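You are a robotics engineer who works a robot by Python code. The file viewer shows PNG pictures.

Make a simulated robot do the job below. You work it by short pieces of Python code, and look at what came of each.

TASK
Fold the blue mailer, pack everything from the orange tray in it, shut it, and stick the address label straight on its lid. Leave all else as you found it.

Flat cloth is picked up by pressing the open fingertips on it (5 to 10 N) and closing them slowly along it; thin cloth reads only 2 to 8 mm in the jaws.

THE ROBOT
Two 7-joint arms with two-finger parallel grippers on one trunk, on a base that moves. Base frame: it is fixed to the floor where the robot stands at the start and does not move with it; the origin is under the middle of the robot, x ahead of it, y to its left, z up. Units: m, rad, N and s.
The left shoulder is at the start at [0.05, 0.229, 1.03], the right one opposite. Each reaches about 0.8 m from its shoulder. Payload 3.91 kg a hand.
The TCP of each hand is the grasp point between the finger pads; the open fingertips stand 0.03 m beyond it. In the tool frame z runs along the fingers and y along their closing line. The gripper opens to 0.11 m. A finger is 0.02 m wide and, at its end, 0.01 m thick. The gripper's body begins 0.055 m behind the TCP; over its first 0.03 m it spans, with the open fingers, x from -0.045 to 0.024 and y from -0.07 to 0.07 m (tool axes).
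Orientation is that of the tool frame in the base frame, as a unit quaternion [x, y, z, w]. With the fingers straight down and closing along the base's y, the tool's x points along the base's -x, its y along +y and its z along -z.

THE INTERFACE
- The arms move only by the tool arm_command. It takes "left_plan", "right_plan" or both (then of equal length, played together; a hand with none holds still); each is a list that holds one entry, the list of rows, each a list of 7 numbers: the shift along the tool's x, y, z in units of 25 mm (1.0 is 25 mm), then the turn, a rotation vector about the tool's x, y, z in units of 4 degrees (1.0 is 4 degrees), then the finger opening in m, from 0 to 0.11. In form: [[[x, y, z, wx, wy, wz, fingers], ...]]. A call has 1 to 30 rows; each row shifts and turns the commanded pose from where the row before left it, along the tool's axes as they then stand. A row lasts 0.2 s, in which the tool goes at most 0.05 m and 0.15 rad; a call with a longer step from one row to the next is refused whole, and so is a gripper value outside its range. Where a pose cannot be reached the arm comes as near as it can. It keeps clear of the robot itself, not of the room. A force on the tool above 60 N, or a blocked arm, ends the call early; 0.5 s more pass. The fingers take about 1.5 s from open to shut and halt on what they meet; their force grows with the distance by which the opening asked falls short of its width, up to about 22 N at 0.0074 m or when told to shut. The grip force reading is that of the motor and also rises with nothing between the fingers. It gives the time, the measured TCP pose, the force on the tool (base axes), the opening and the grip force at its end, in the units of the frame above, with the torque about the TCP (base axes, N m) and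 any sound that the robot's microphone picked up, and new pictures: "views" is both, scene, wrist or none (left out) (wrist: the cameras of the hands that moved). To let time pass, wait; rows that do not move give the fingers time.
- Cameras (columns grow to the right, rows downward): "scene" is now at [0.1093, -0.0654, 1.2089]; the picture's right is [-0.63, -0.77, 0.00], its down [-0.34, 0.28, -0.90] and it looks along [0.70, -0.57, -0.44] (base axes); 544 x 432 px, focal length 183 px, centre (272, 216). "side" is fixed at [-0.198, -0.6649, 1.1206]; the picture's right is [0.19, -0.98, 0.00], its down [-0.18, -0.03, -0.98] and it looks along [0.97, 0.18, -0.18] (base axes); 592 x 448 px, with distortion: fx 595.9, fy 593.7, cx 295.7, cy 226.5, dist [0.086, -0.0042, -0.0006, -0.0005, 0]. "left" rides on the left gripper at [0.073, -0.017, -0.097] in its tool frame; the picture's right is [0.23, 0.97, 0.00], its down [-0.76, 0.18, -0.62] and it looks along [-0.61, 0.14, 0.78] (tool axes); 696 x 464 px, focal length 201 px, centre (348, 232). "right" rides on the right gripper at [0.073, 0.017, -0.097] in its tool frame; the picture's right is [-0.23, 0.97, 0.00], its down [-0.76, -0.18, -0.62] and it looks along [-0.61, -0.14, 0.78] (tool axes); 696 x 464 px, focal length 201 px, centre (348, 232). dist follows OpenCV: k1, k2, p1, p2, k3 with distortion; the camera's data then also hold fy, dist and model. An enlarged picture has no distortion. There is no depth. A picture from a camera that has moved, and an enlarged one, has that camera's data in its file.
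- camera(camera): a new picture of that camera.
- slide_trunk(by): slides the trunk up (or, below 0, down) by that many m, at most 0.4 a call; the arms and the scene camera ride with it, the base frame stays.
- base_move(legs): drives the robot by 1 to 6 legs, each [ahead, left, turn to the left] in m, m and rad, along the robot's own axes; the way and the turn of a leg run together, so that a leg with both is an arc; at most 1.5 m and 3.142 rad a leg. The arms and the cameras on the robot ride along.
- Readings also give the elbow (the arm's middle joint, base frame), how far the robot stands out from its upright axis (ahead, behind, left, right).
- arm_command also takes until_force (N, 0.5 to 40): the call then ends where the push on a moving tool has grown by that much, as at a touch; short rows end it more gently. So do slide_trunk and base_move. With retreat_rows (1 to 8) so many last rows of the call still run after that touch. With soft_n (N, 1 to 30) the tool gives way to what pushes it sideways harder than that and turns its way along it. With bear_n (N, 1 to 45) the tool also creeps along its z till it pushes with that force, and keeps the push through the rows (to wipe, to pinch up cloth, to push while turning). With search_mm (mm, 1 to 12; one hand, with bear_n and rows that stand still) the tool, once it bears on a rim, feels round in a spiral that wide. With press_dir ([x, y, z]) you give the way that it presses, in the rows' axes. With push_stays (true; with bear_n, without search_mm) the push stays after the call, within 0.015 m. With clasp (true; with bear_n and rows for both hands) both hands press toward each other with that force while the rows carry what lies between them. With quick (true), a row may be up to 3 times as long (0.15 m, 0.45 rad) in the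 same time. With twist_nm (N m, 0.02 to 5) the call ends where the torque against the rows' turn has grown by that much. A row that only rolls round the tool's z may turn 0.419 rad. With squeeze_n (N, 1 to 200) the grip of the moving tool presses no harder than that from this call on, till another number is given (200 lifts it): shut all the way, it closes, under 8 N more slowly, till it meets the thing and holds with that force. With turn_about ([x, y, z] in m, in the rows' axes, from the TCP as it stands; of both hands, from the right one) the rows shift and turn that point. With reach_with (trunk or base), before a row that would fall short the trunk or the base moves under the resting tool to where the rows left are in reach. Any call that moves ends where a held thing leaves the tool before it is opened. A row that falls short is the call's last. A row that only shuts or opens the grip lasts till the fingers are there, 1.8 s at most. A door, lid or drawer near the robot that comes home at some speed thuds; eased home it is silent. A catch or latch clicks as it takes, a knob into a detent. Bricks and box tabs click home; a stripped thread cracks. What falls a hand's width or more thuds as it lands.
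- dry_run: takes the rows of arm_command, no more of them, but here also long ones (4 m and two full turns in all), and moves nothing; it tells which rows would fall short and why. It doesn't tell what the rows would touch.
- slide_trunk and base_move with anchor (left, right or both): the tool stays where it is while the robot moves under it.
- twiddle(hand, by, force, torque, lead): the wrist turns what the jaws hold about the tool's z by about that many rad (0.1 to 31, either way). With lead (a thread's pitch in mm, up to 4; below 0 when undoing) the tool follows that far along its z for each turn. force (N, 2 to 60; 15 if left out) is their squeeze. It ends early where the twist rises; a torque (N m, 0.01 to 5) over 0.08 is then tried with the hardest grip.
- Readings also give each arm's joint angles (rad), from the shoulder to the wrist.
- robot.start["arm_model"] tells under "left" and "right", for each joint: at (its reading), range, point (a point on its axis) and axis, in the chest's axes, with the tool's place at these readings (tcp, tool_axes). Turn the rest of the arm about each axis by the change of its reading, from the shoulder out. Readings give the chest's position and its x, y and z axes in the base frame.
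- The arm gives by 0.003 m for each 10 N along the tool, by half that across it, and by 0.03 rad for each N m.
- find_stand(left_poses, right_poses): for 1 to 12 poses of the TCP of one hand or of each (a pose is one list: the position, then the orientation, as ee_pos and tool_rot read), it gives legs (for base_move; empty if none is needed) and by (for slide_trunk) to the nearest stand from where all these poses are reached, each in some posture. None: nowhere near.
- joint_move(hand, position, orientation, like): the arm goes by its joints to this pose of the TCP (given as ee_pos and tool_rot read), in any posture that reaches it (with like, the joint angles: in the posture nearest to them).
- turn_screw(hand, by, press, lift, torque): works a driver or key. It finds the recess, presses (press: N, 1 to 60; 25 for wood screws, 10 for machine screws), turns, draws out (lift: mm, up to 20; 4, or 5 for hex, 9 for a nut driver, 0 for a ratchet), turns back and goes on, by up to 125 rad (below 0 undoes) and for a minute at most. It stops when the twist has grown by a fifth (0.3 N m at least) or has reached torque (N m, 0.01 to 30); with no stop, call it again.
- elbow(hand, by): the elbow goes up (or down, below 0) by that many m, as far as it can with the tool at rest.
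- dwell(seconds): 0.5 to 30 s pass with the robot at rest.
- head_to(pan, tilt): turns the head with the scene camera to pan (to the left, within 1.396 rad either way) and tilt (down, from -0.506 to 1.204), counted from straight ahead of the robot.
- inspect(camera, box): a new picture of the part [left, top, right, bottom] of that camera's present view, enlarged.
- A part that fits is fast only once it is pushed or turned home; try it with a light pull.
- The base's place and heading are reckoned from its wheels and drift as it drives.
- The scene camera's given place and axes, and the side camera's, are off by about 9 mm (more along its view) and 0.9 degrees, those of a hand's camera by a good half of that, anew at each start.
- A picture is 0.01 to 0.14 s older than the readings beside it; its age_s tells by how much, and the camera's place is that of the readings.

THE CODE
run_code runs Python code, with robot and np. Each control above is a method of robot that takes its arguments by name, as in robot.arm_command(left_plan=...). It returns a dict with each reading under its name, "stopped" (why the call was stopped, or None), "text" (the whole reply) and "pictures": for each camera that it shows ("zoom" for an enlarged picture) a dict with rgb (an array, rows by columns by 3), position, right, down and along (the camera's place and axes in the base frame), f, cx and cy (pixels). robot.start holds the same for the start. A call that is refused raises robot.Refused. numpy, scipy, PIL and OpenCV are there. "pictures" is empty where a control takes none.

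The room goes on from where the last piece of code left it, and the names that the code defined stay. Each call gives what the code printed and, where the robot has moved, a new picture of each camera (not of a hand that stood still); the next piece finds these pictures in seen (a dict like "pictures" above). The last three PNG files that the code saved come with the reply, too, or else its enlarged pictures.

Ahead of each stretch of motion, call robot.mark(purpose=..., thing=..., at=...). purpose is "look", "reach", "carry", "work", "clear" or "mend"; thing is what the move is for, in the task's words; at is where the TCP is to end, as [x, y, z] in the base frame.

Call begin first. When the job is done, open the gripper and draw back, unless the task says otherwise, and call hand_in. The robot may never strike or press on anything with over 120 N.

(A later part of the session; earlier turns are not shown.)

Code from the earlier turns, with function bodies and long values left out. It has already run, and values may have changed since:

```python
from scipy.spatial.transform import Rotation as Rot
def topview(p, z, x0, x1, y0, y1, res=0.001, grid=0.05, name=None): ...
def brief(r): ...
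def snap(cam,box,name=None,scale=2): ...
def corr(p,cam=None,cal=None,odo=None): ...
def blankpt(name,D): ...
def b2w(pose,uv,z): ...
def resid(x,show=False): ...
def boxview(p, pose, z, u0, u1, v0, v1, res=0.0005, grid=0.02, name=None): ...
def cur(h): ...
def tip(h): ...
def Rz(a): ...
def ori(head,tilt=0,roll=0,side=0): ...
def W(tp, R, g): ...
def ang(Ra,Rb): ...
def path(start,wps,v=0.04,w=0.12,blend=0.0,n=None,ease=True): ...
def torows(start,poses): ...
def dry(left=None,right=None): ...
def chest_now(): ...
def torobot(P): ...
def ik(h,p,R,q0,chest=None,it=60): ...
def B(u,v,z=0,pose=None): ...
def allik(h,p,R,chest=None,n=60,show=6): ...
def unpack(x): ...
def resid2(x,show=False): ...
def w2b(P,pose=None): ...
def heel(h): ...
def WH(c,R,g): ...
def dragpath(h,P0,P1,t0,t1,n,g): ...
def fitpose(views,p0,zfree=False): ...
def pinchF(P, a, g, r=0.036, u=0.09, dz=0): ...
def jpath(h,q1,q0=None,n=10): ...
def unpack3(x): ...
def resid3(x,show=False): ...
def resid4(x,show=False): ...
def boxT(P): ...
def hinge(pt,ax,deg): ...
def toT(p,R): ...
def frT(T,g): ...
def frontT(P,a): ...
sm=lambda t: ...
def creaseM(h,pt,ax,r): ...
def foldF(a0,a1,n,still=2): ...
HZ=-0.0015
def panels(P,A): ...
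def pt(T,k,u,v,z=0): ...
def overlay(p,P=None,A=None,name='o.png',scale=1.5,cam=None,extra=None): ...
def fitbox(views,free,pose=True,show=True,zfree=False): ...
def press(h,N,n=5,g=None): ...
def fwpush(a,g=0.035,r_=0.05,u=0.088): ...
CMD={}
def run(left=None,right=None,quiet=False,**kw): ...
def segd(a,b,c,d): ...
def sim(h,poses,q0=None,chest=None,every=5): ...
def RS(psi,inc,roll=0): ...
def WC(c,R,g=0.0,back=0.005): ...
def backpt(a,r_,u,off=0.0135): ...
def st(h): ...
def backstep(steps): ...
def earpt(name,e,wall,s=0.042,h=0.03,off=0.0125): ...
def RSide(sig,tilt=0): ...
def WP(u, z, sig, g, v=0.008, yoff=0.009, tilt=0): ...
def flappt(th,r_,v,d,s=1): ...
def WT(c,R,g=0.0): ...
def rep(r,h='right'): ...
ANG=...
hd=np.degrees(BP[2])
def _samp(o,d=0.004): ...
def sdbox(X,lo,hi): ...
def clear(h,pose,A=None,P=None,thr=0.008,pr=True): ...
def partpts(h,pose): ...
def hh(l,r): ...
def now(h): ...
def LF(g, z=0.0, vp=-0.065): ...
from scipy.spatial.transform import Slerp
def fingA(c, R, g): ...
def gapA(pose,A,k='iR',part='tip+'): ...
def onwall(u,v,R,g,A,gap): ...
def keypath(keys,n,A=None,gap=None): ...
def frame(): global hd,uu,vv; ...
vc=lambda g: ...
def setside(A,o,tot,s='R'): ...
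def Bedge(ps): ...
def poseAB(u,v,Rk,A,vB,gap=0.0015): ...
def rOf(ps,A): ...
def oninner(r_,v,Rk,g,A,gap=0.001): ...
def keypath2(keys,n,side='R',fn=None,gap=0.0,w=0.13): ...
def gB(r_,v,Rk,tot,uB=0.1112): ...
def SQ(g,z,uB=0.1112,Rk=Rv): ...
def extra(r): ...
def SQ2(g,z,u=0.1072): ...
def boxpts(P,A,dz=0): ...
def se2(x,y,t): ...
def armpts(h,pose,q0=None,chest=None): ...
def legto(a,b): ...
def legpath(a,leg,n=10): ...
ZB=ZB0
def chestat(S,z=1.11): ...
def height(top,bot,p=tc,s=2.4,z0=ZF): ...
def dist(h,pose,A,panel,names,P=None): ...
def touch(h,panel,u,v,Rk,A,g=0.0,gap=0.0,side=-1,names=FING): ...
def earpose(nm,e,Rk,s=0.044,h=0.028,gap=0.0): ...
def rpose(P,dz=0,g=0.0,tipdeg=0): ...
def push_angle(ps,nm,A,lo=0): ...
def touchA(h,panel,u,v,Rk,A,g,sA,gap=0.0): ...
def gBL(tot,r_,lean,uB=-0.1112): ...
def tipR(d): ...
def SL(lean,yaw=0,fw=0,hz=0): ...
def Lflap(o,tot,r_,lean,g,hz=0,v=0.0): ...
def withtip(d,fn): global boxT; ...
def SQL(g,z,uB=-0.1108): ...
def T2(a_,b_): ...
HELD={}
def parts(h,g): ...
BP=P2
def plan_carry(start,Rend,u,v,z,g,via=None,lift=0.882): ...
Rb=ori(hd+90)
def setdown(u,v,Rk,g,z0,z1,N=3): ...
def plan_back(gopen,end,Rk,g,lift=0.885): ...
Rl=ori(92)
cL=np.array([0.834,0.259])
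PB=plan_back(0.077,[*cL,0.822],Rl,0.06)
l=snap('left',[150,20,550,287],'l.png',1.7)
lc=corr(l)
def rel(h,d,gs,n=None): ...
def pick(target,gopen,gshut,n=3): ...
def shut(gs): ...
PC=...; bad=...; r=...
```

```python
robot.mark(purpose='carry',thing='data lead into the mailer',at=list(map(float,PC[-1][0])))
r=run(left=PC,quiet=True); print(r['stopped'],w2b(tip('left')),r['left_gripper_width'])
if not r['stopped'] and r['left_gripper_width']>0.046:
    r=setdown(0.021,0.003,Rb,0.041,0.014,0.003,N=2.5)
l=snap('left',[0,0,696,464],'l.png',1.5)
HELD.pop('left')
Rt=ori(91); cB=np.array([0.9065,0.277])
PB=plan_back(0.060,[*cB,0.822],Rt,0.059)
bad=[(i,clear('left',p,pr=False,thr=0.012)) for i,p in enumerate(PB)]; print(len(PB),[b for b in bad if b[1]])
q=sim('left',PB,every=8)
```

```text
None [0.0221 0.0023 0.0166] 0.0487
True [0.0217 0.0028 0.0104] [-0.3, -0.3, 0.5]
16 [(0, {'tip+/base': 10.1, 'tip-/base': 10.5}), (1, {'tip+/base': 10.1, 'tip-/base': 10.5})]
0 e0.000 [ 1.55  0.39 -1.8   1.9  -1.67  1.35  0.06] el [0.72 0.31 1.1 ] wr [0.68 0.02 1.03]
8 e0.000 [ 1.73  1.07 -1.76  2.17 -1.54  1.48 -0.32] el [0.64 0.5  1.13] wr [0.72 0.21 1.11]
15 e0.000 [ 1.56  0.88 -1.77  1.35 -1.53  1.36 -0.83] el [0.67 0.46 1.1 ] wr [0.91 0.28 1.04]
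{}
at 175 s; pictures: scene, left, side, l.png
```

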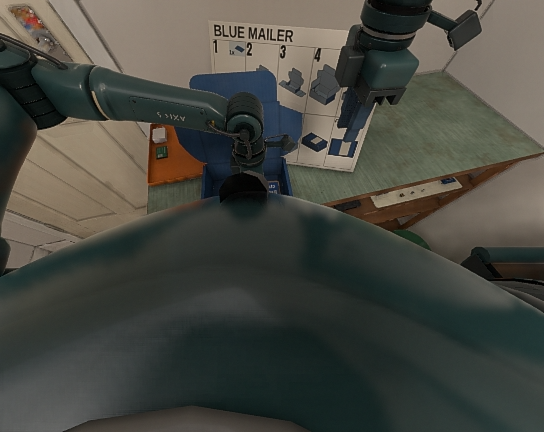

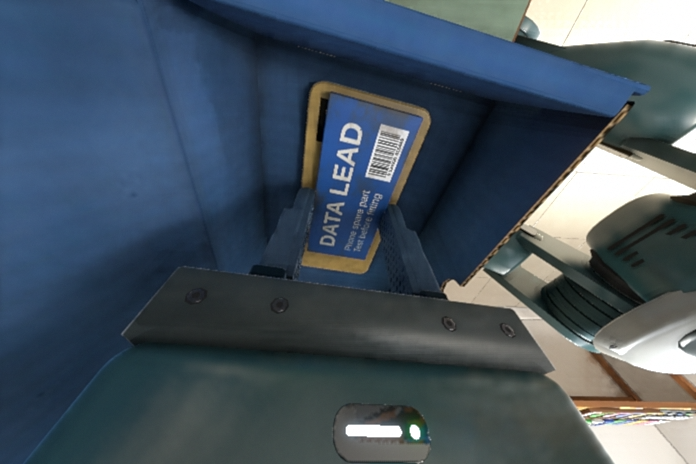

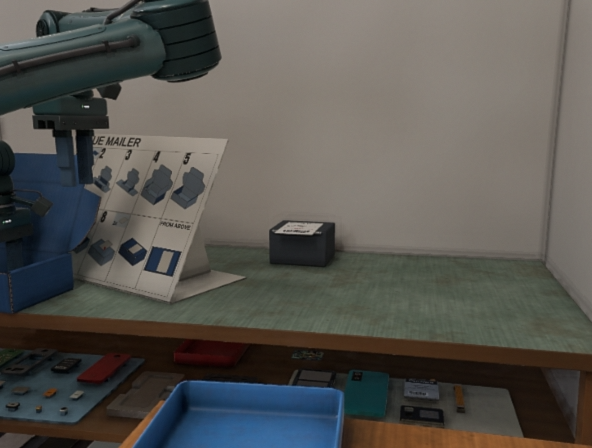

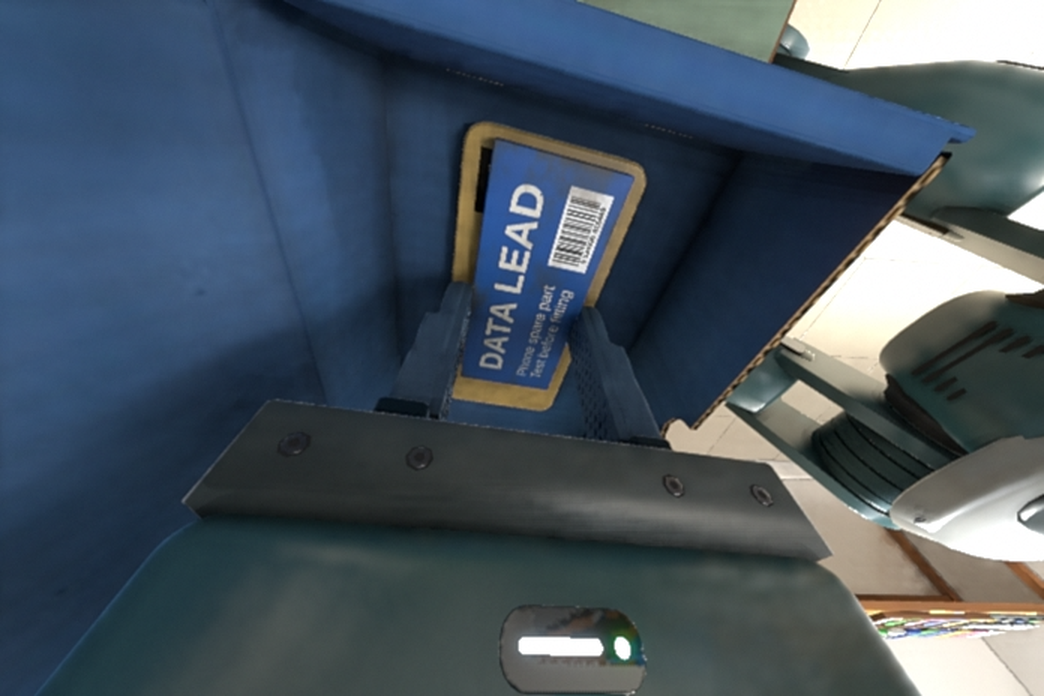

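```python
PB=plan_back(0.058,[0.9065,0.277,0.826],Rt,0.058)
PB[0]=(PB[0][0],PB[0][1],0.051)
robot.mark(purpose='reach',thing='battery in the orange tray',at=list(map(float,PB[-1][0])))
r=run(left=PB,quiet=True); print(r['stopped'],tip('left'),r['left_force'],r.get('heard'))
l=snap('left',[150,20,550,287],'l.png',1.7); lc=corr(l)
topview(lc,0.808,0.85,1.05,0.2,0.34,res=0.0002,grid=0.01,name='tv.png')
```

```text
None [0.9051 0.2777 0.8257] [-0.2, -0.4, -0.4] None
at 178 s; pictures: scene, left, side, l.png, tv.png
```

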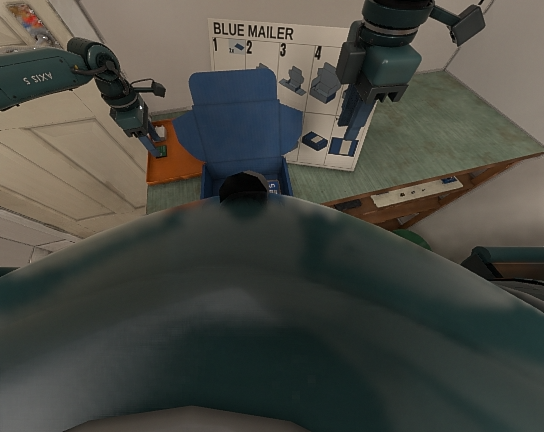

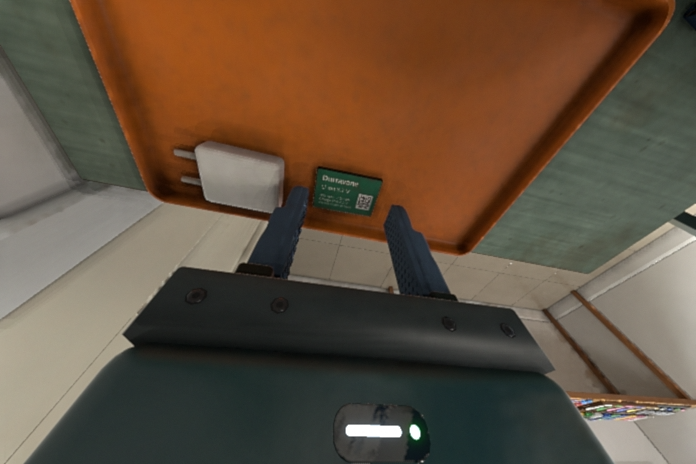

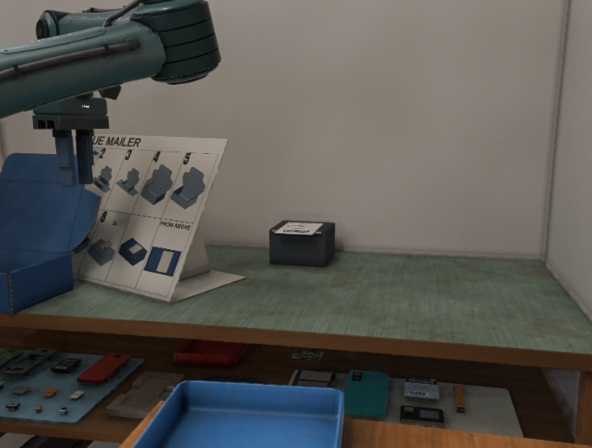

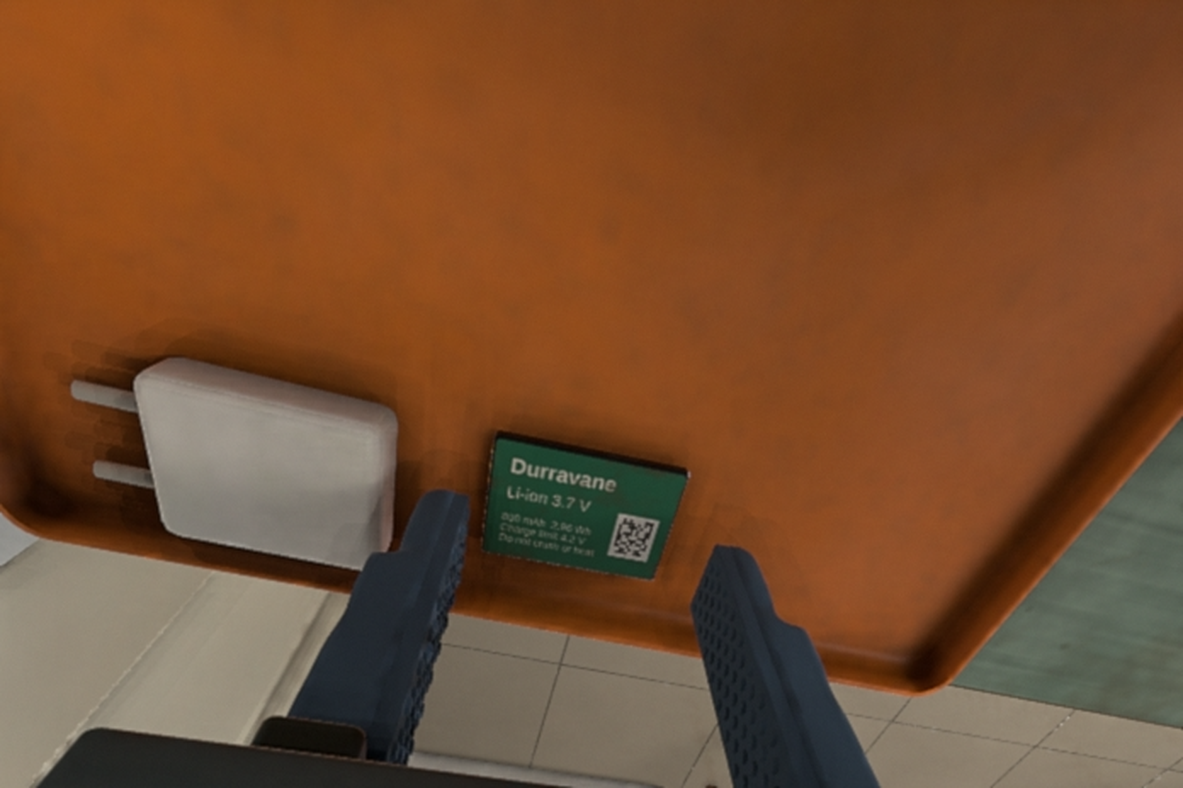

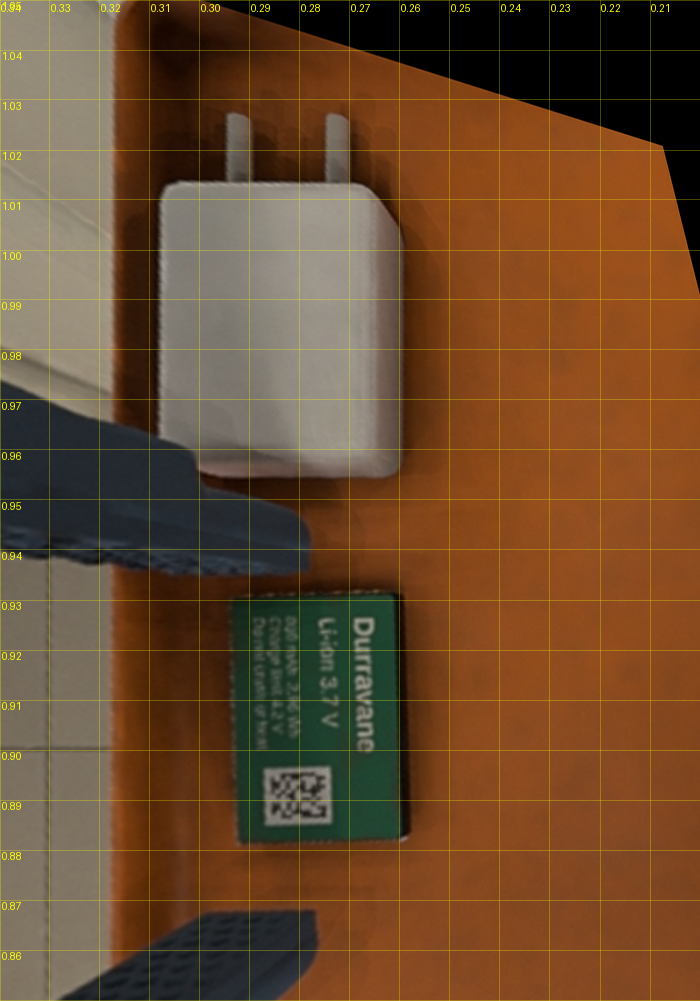

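```python
robot.mark(purpose='reach',thing='battery',at=[0.9063,0.2768,0.8335])
r=pick([0.9063,0.2768,0.8034],0.058,0.04)
if np.linalg.norm(r['left_force'])<7 and tip('left')[2]<0.8048:
    r=shut([0.049,0.0435,0.0435,0.0435])
    if 0.047<r['left_gripper_width']<0.052:
        HELD['left']=((-.017,-.025,.025),(.017,.025,.031))
        s=st('left'); t0=s[0]+0.03*s[1][:,2]; g=0.0435
        wl=[W(t0+[-0.003,0.002,0.03],s[1],g),W([0.83,0.29,0.875],ori(90),g),W([0.725,0.27,0.888],ori(86),g),W(B(-0.085,0.005,0.09),Rb,g),W(B(-0.0735,0.005,0.06),Rb,g),W(B(-0.0735,0.005,0.007),Rb,g)]
        PC=path(s,wl,v=0.038,blend=0.013)
        bad=[(i,clear('left',(p[0],p[1],0.05),pr=False,thr=0.012)) for i,p in enumerate(PC)]; print(len(PC),[b for b in bad if b[1]])
```

```text
down None [0.9066 0.2774 0.8034] [0.1, 0.2, 2.4]
grip 0.0491 15.7 [0.9065 0.2774 0.8033] [0.5, -0.5, 4.3]
13 [(10, {'item/sL': 8.1, 'item/iL': 8.1}), (11, {'item/iL': 10.0}), (12, {'tip+/base': 7.0, 'tip-/base': 7.0, 'item/base': 6.0, 'item/iL': 10.0})]
at 181 s; pictures: scene, left, side
```

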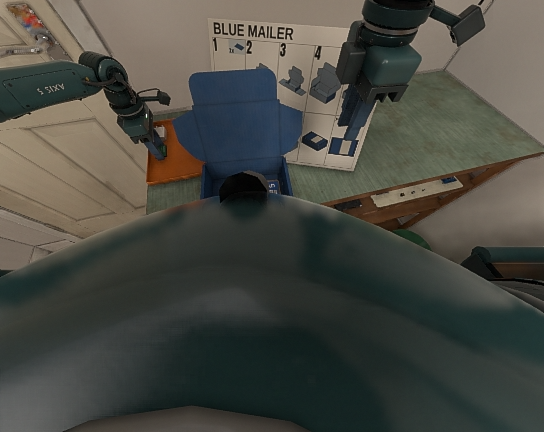

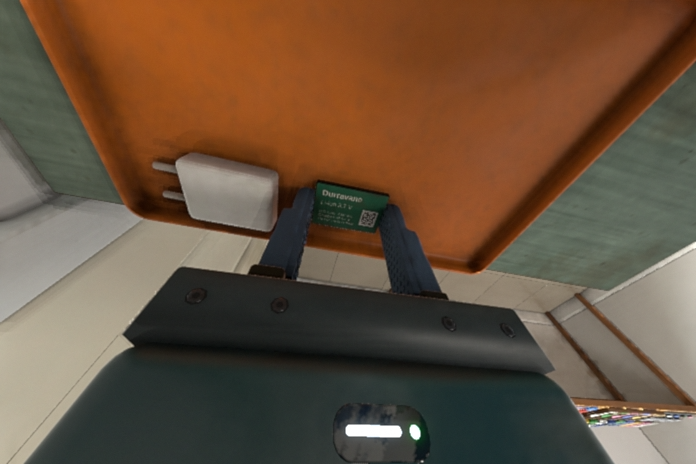

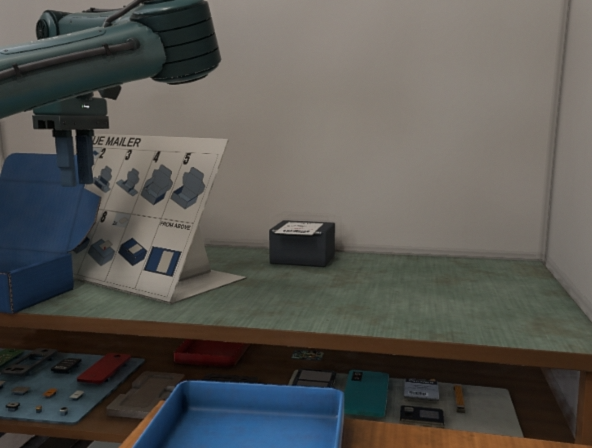

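```python
wl=[W(t0+[-0.003,0.002,0.03],s[1],g),W([0.83,0.29,0.875],ori(90),g),W([0.725,0.27,0.888],ori(86),g),W(B(-0.070,0.005,0.094),Rb,g),W(B(-0.070,0.005,0.06),Rb,g),W(B(-0.0735,0.005,0.007),Rb,g)]
PC=path(s,wl,v=0.036,blend=0.013); print([w2b(p[0]+0.03*p[1][:,2]).round(3).tolist() for p in PC[-6:]])
robot.mark(purpose='carry',thing='battery into the mailer',at=list(map(float,PC[-1][0])))
r=run(left=PC,quiet=True); print(r['stopped'],w2b(tip('left')),r['left_gripper_width'],r['left_force'])
l=snap('left',[0,0,696,464],'l.png',1.5)
if not r['stopped'] and r['left_gripper_width']>0.046 and np.linalg.norm(r['left_force'])<3:
    r=setdown(-0.0735,0.005,Rb,g,0.005,-0.005,N=2.5)
HELD.pop('left')
Rc=ori(0.5)
PB=plan_back(0.058,[0.979,0.279,0.838],Rc,0.052); PB[0]=(PB[0][0],PB[0][1],0.051)
bad=[(i,clear('left',p,pr=False,thr=0.012)) for i,p in enumerate(PB)]; print(len(PB),[b for b in bad if b[1]])
q=sim('left',PB+[W([0.979,0.266,0.808],Rc,0.05)],every=6)
```

```text
[[-0.134, 0.008, 0.091], [-0.101, 0.007, 0.092], [-0.072, 0.005, 0.089], [-0.07, 0.005, 0.057], [-0.072, 0.005, 0.024], [-0.074, 0.005, 0.007]]
None [-0.0745  0.0052  0.0075] 0.0491 [0.3, 0.9, 0.1]
True [-0.0732  0.0034  0.0015] [-0.1, 0.1, 0.8]
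18 [(0, {'tip+/base': 1.5, 'tip-/base': 1.3}), (1, {'tip+/base': 1.5, 'tip-/base': 1.3})]
0 e0.000 [ 1.54  0.71 -1.83  2.08 -1.72  1.34 -0.05] el [0.7  0.41 1.1 ] wr [0.69 0.12 1.02]
6 e0.000 [ 1.72  1.05 -1.74  2.18 -1.53  1.49 -0.55] el [0.64 0.5  1.13] wr [0.72 0.21 1.11]
12 e0.000 [ 1.68  1.08 -1.74  1.76 -1.53  1.49 -1.78] el [0.64 0.51 1.12] wr [0.83 0.28 1.1 ]
18 e0.000 [ 1.49  0.62 -1.71  0.83 -1.49  1.38 -2.66] el [0.71 0.38 1.08] wr [0.98 0.27 1.03]
{}
at 185 s; pictures: scene, left, side, l.png
```

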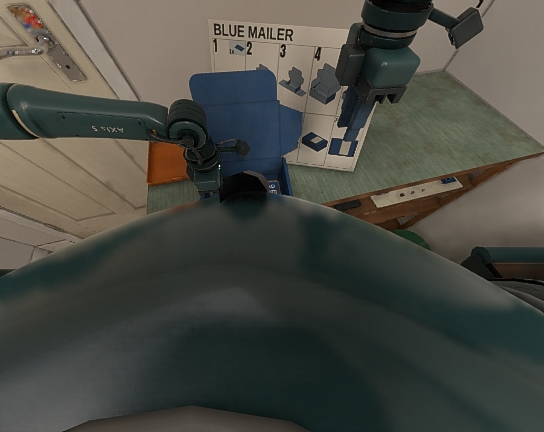

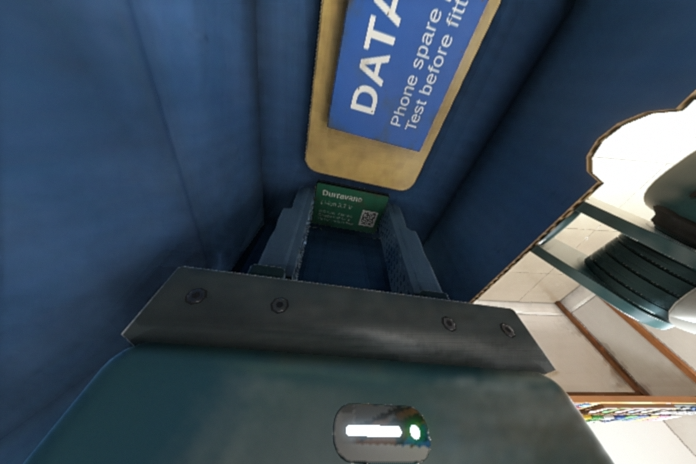

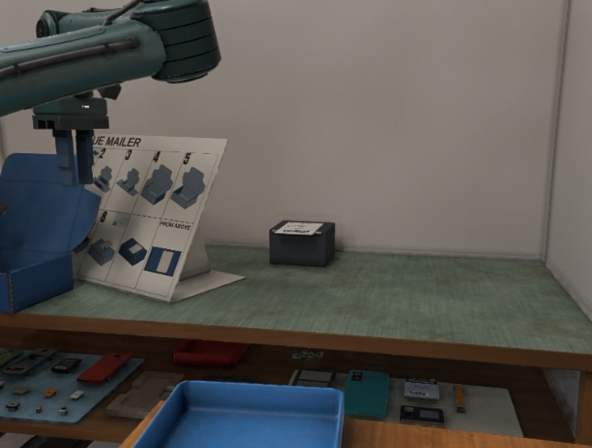

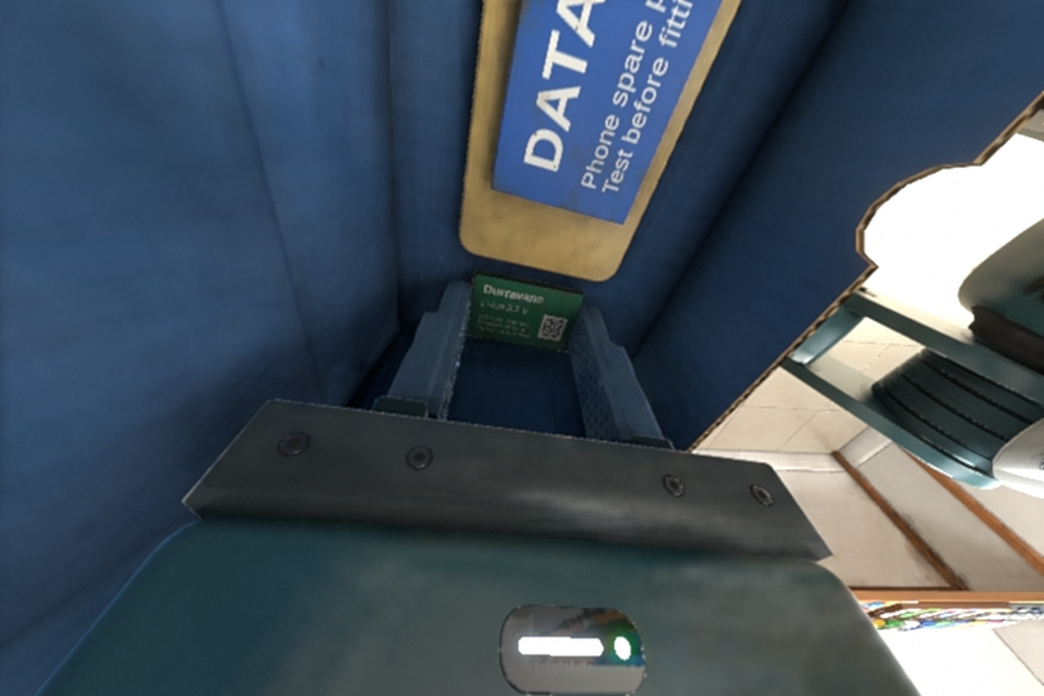

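```python
p,R=cur('left'); t0=w2b(tip('left')); s=(p,R,0.058)
wl=[W(B(t0[0]+0.003,t0[1],0.088),R,0.058),W([0.74,0.275,0.89],ori(55),0.052),W([0.87,0.285,0.875],ori(15),0.052),W([0.979,0.279,0.838],Rc,0.052)]
PB=[(p,R,0.051),s]+path(s,wl,v=0.04,w=0.135,blend=0.015)
bad=[(i,clear('left',p,pr=False,thr=0.012)) for i,p in enumerate(PB)]; print(len(PB),[b for b in bad if b[1]])
robot.mark(purpose='reach',thing='charger in the orange tray',at=list(map(float,PB[-1][0])))
r=run(left=PB,quiet=True); print(r['stopped'],tip('left'),r['left_force'],r.get('heard'))
lB=lc; l=snap('left',[200,100,500,300],'l.png',1.7); lc=corr(l)
topview(lc,0.82,0.92,1.07,0.22,0.34,res=0.00018,grid=0.01,name='tv.png')
```

```text
18 [(0, {'tip+/base': 1.5, 'tip-/base': 1.3}), (1, {'tip+/base': 1.5, 'tip-/base': 1.3})]
None [0.9804 0.2784 0.8397] [0.2, -0.2, -0.9] None
at 190 s; pictures: scene, left, side, l.png, tv.png
```

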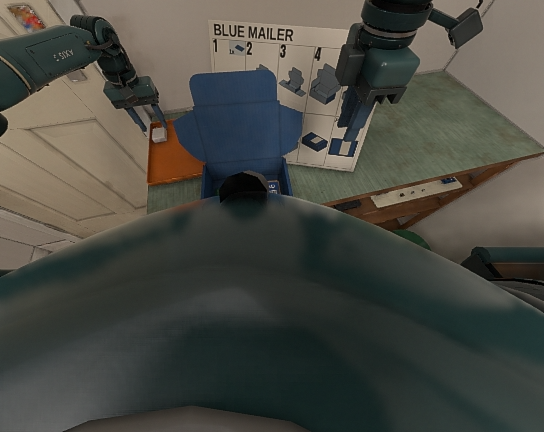

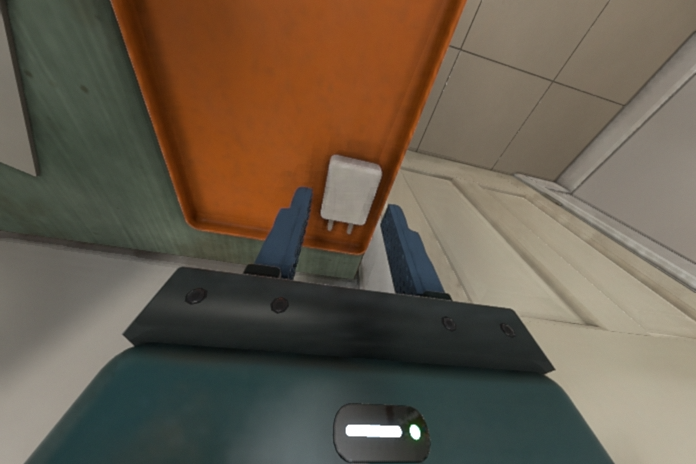

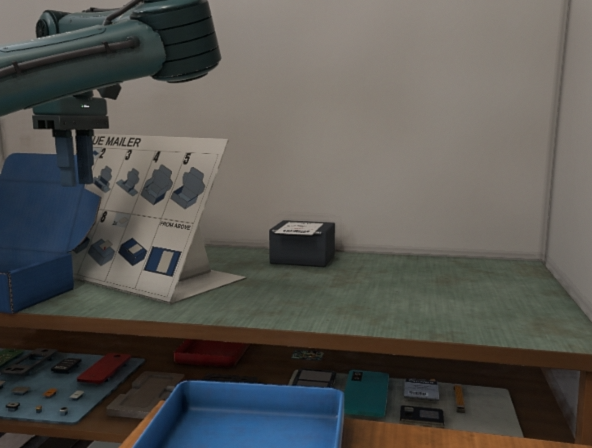

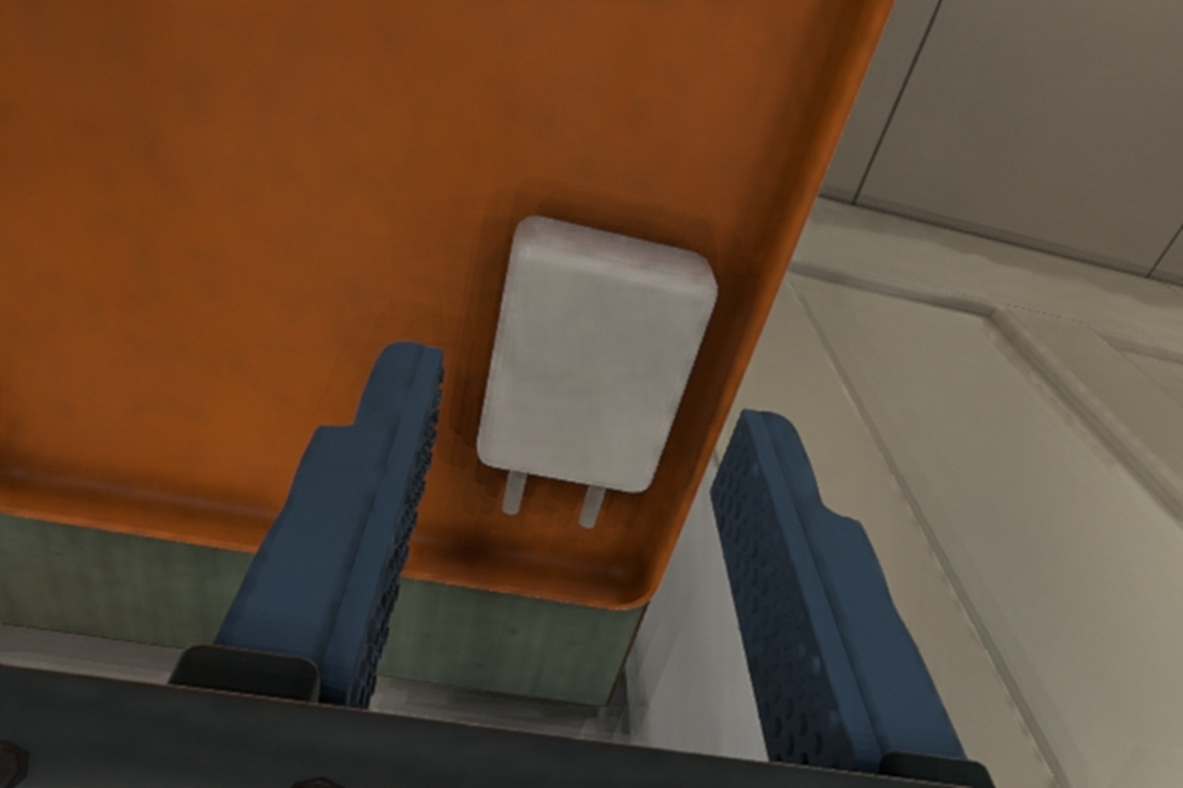

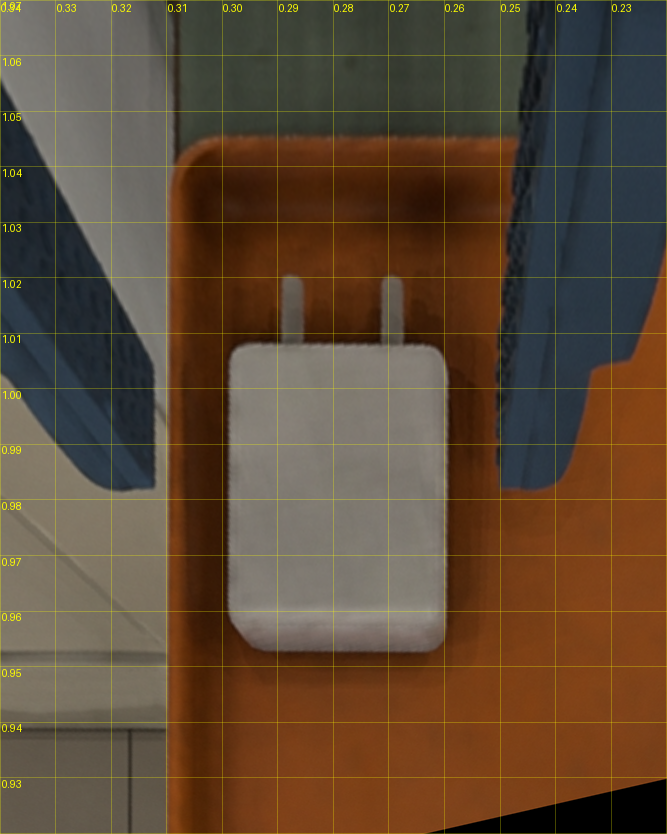

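```python
p,R,_=st('left'); t0=tip('left')
mk=lambda t,g:(p+np.array(t)-t0,R,g)
ps=[mk([0.982,0.2775,0.831],.052),mk([0.982,0.2765,0.8215],.052),mk([0.982,0.2735,0.8185],.052),mk([0.982,0.269,0.8182],.052),mk([0.982,0.2655,0.817],.052),mk([0.982,0.265,0.813],.052),mk([0.982,0.2655,0.809],.052)]
robot.mark(purpose='reach',thing='charger',at=[0.982,0.271,0.839])
r=run(left=ps,quiet=True,until_force=5); print(r['stopped'],tip('left'),r['left_force'])
if not r['stopped']:
    r=run(left=[mk([0.982,0.269,0.809],.044),mk([0.982,0.2715,0.809],.035),mk([0.982,0.2715,0.809],.031),mk([0.982,0.2715,0.809],.031)],quiet=True); print(r['left_gripper_width'],r['left_grasp_force'],tip('left'),r['left_force'])
l=snap('left',[200,100,500,300],'l.png',1.5)
```

```text
None [0.9813 0.2652 0.807 ] [0.2, 0.2, 0.3]
0.0387 20.7 [0.9824 0.2711 0.8098] [-0.5, 0.1, -0.5]
at 193 s; pictures: scene, left, side, l.png
```

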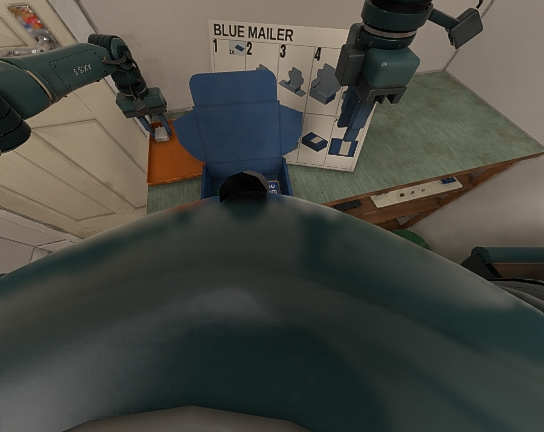

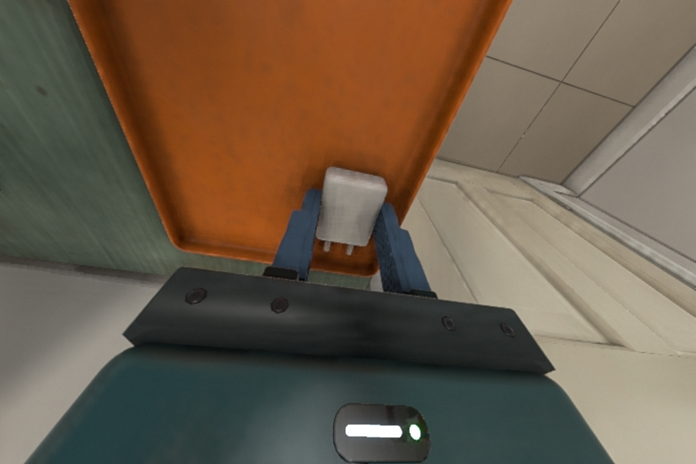

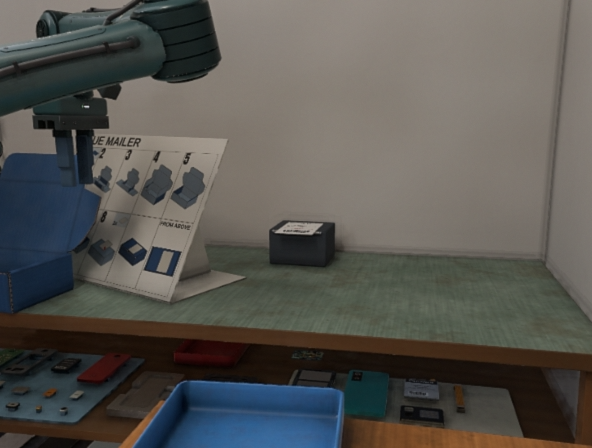

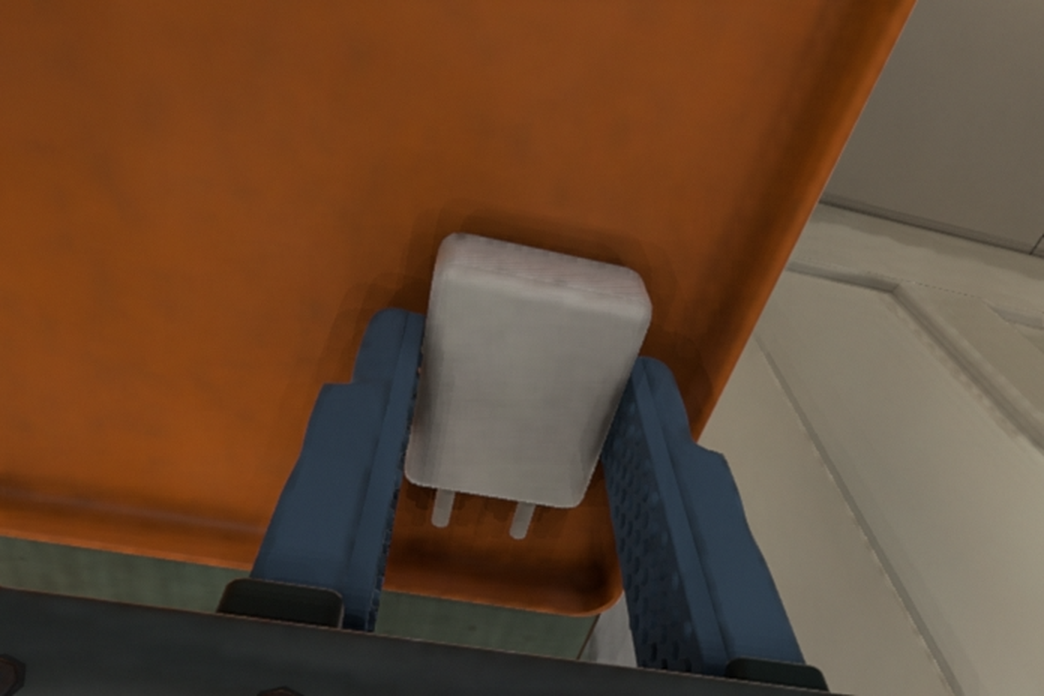

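```python
HELD['left']=((-.042,-.02,.016),(.026,.02,.037))
s=st('left'); t0=s[0]+0.03*s[1][:,2]; g=0.031
wl=[W(t0+[-0.003,0.0,0.03],s[1],g),W([0.86,0.285,0.88],ori(22),g),W([0.73,0.27,0.895],ori(58),g),W(B(0.005,0.003,0.096),Rb,g),W(B(0.027,0.003,0.065),Rb,g),W(B(0.027,0.003,0.029),Rb,g)]
PC=path(s,wl,v=0.04,w=0.135,blend=0.015)
bad=[(i,clear('left',(p[0],p[1],0.04),pr=False,thr=0.015)) for i,p in enumerate(PC)]; print(len(PC),[b for b in bad if b[1]])
robot.mark(purpose='carry',thing='charger into the mailer',at=list(map(float,PC[-1][0])))
r=run(left=PC,quiet=True); print(r['stopped'],w2b(tip('left')),r['left_gripper_width'],r['left_force'])
if not r['stopped'] and r['left_gripper_width']>0.036:
    r=setdown(0.027,0.003,Rb,g,0.027,0.015,N=2.5)
HELD.pop('left')
l=snap('left',[0,0,696,464]); overlay(l,name='l.png',scale=1.6); s=snap('scene',[135,60,335,219]); overlay(s,name='s.png',scale=2)
```

```text
18 []
None [0.0262 0.0047 0.0296] 0.0387 [0.1, 0.8, -0.5]
True [0.0274 0.0042 0.0229] [1.0, 0.5, 0.6]
at 199 s; pictures: scene, left, side, l.png, s.png
```

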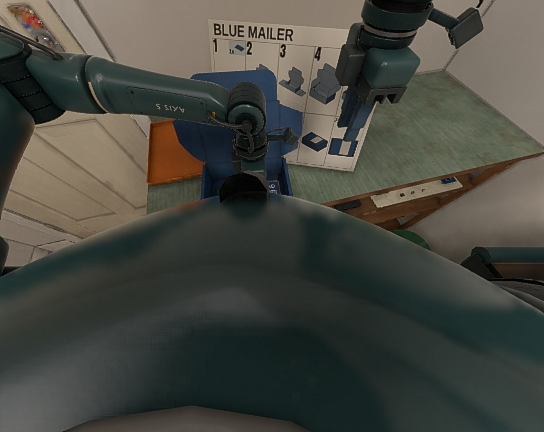

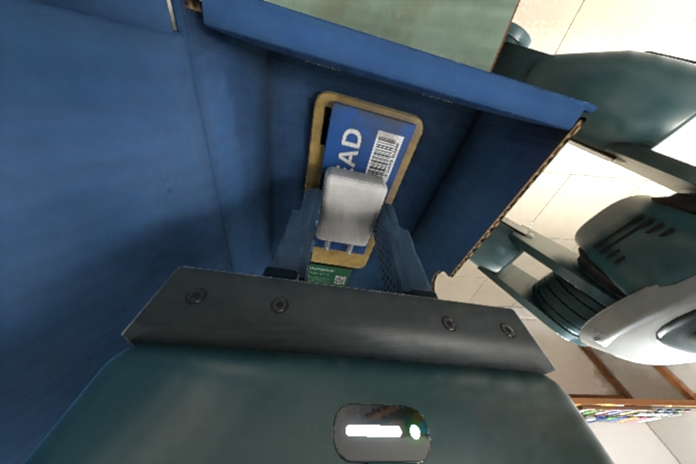

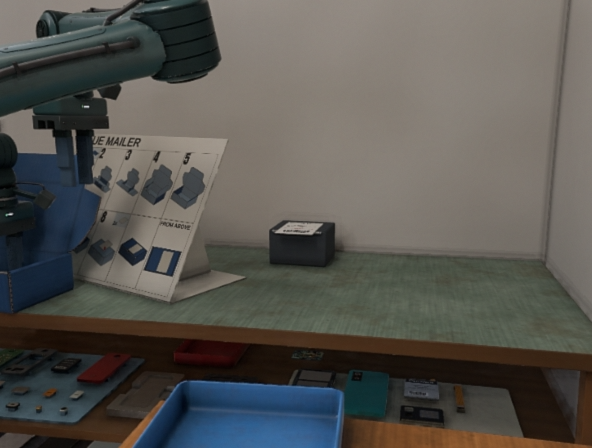

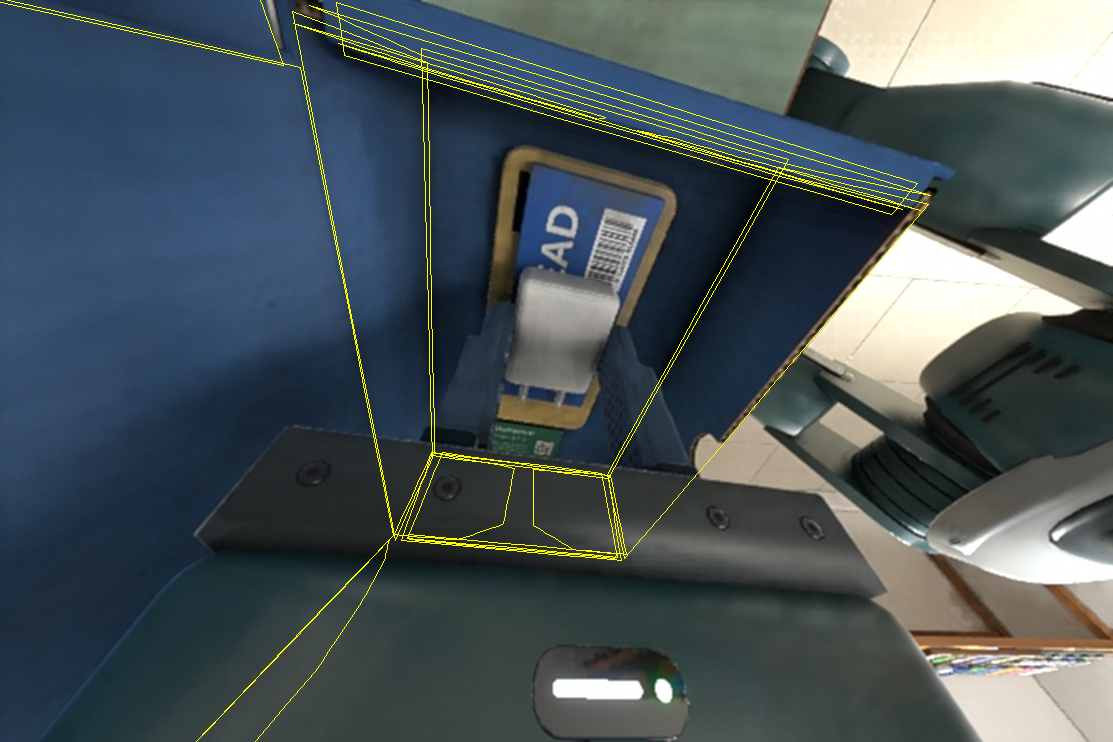

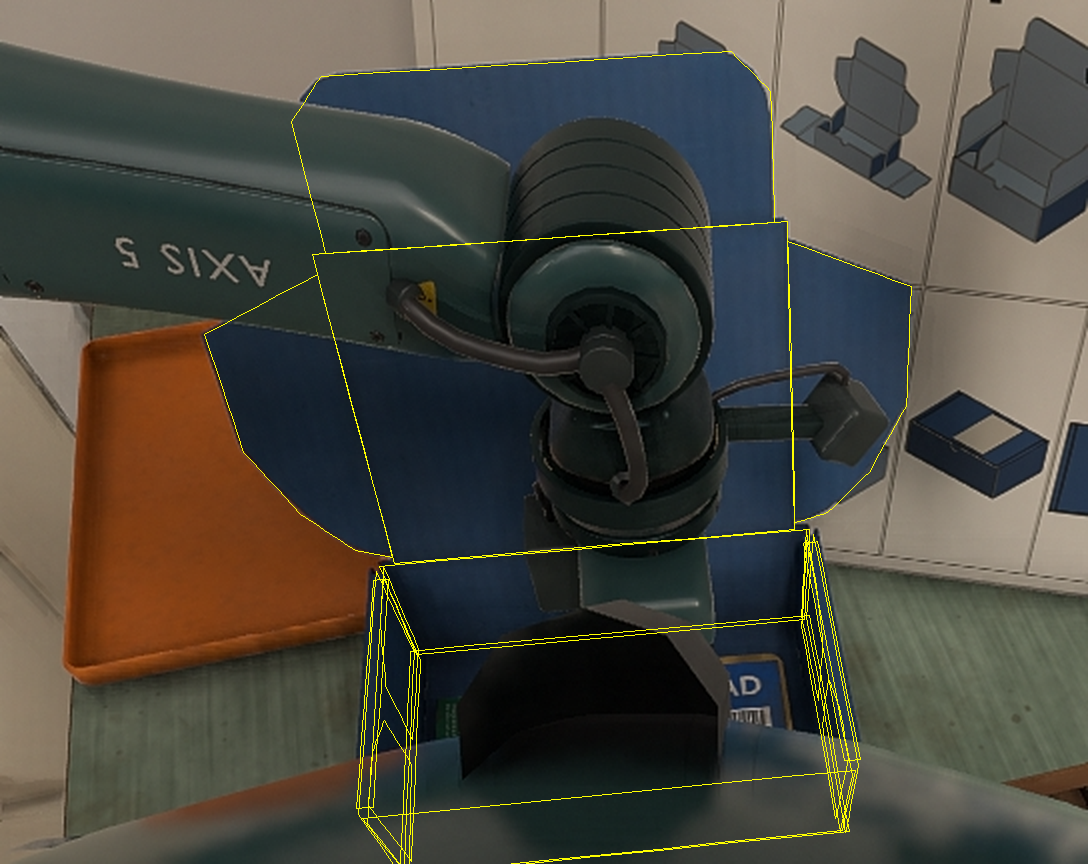

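```python
ANG.update(oL=88,oR=88,sL=92,sR=92,iL=89,iR=89)
def lidA(lam,gL=None,gR=None,beta=None,Bw=None,A=None):
    A=dict(A or ANG); 
    if Bw is not None: A['B']=Bw
    A['L']=180-lam-A['B']
    if gL is not None: A['dL']=gL
    if gR is not None: A['dR']=gR
    if beta is not None: A['T']=beta
    return A
def Q(h,A,g=0.0,dl=12,w0=0.029,s0=0.087,back=0.0):
    sg=1 if h=='right' else -1; T=panels(BP,A)['dR' if sg>0 else 'dL']; eu,ev=T[:3,0]*sg,T[:3,1]; d=np.radians(dl)
    z=-(ev*np.cos(d)+eu*np.sin(d)); x=(eu*np.cos(d)-ev*np.sin(d))*(1 if sg>0 else -1); Rk=np.c_[x,np.cross(z,x),z]
    return W((T@[sg*(0.0985+w0),0.131+s0,HZ,1])[:3]-z*back,Rk,g)
lam0=180-ANG['B']-ANG['L']; print(lam0)
def P7(p): return [*map(float,p[0]),*map(float,Rot.from_matrix(p[1]).as_quat())]
As=[lidA(lam0,0,12),lidA(88,0,12),lidA(80,50,50),lidA(72,95,95),lidA(55,95,95),lidA(40,93,93)]
for A in As:
    pl,pr=Q('left',A),Q('right',A)
    print(round(180-A['B']-A['L']),{k:v for k,v in clear('left',(pl[0],pl[1],0.003),A,pr=False,thr=0.012).items() if '/dL' not in k},{k:v for k,v in clear('right',(pr[0],pr[1],0.003),A,pr=False,thr=0.012).items() if '/dR' not in k},hh(pl,pr)[0],(pl[0]-0.19*pl[1][:,2]).round(2),(pr[0]-0.19*pr[1][:,2]).round(2))
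f1=robot.find_stand(left_poses=[P7(Q('left',A)) for A in As],right_poses=[P7(Q('right',A)) for A in As[1:]]); print(f1['text'])
f2=robot.find_stand(left_poses=[P7(Q('left',A)) for A in As[1:]],right_poses=[P7(Q('right',A)) for A in As[1:]]+[P7(W([0.95,-0.44,0.873],ori(0,88,90),0)),P7(W(B(0.02,-0.04,0.08),ori(hd,88,90),0))]); print(f2['text'])
```

```text
117.22229312618884
117 {} {'back/T': 7.5} 0.163 [0.91 0.19 1.13] [ 0.85 -0.15  1.14]
88 {} {'back/T': 7.5} 0.163 [0.76 0.21 1.17] [ 0.7  -0.13  1.16]
80 {} {'back/T': 6.0} 0.146 [0.66 0.19 1.15] [ 0.62 -0.1   1.15]
72 {} {'back/T': -1.0} 0.079 [0.6  0.15 1.13] [ 0.57 -0.03  1.13]
55 {} {'back/T': -1.0} 0.079 [0.53 0.16 1.07] [ 0.51 -0.02  1.07]
40 {} {'back/T': -0.4} 0.084 [0.49 0.17 1.  ] [ 0.46 -0.02  1.  ]
legs: []
by: 0.1
legs: [[-0.075, 0.0, 0.0], [0.0, 0.0, 0.262]]
by: -0.2
at 199 s; pictures: scene, side
```

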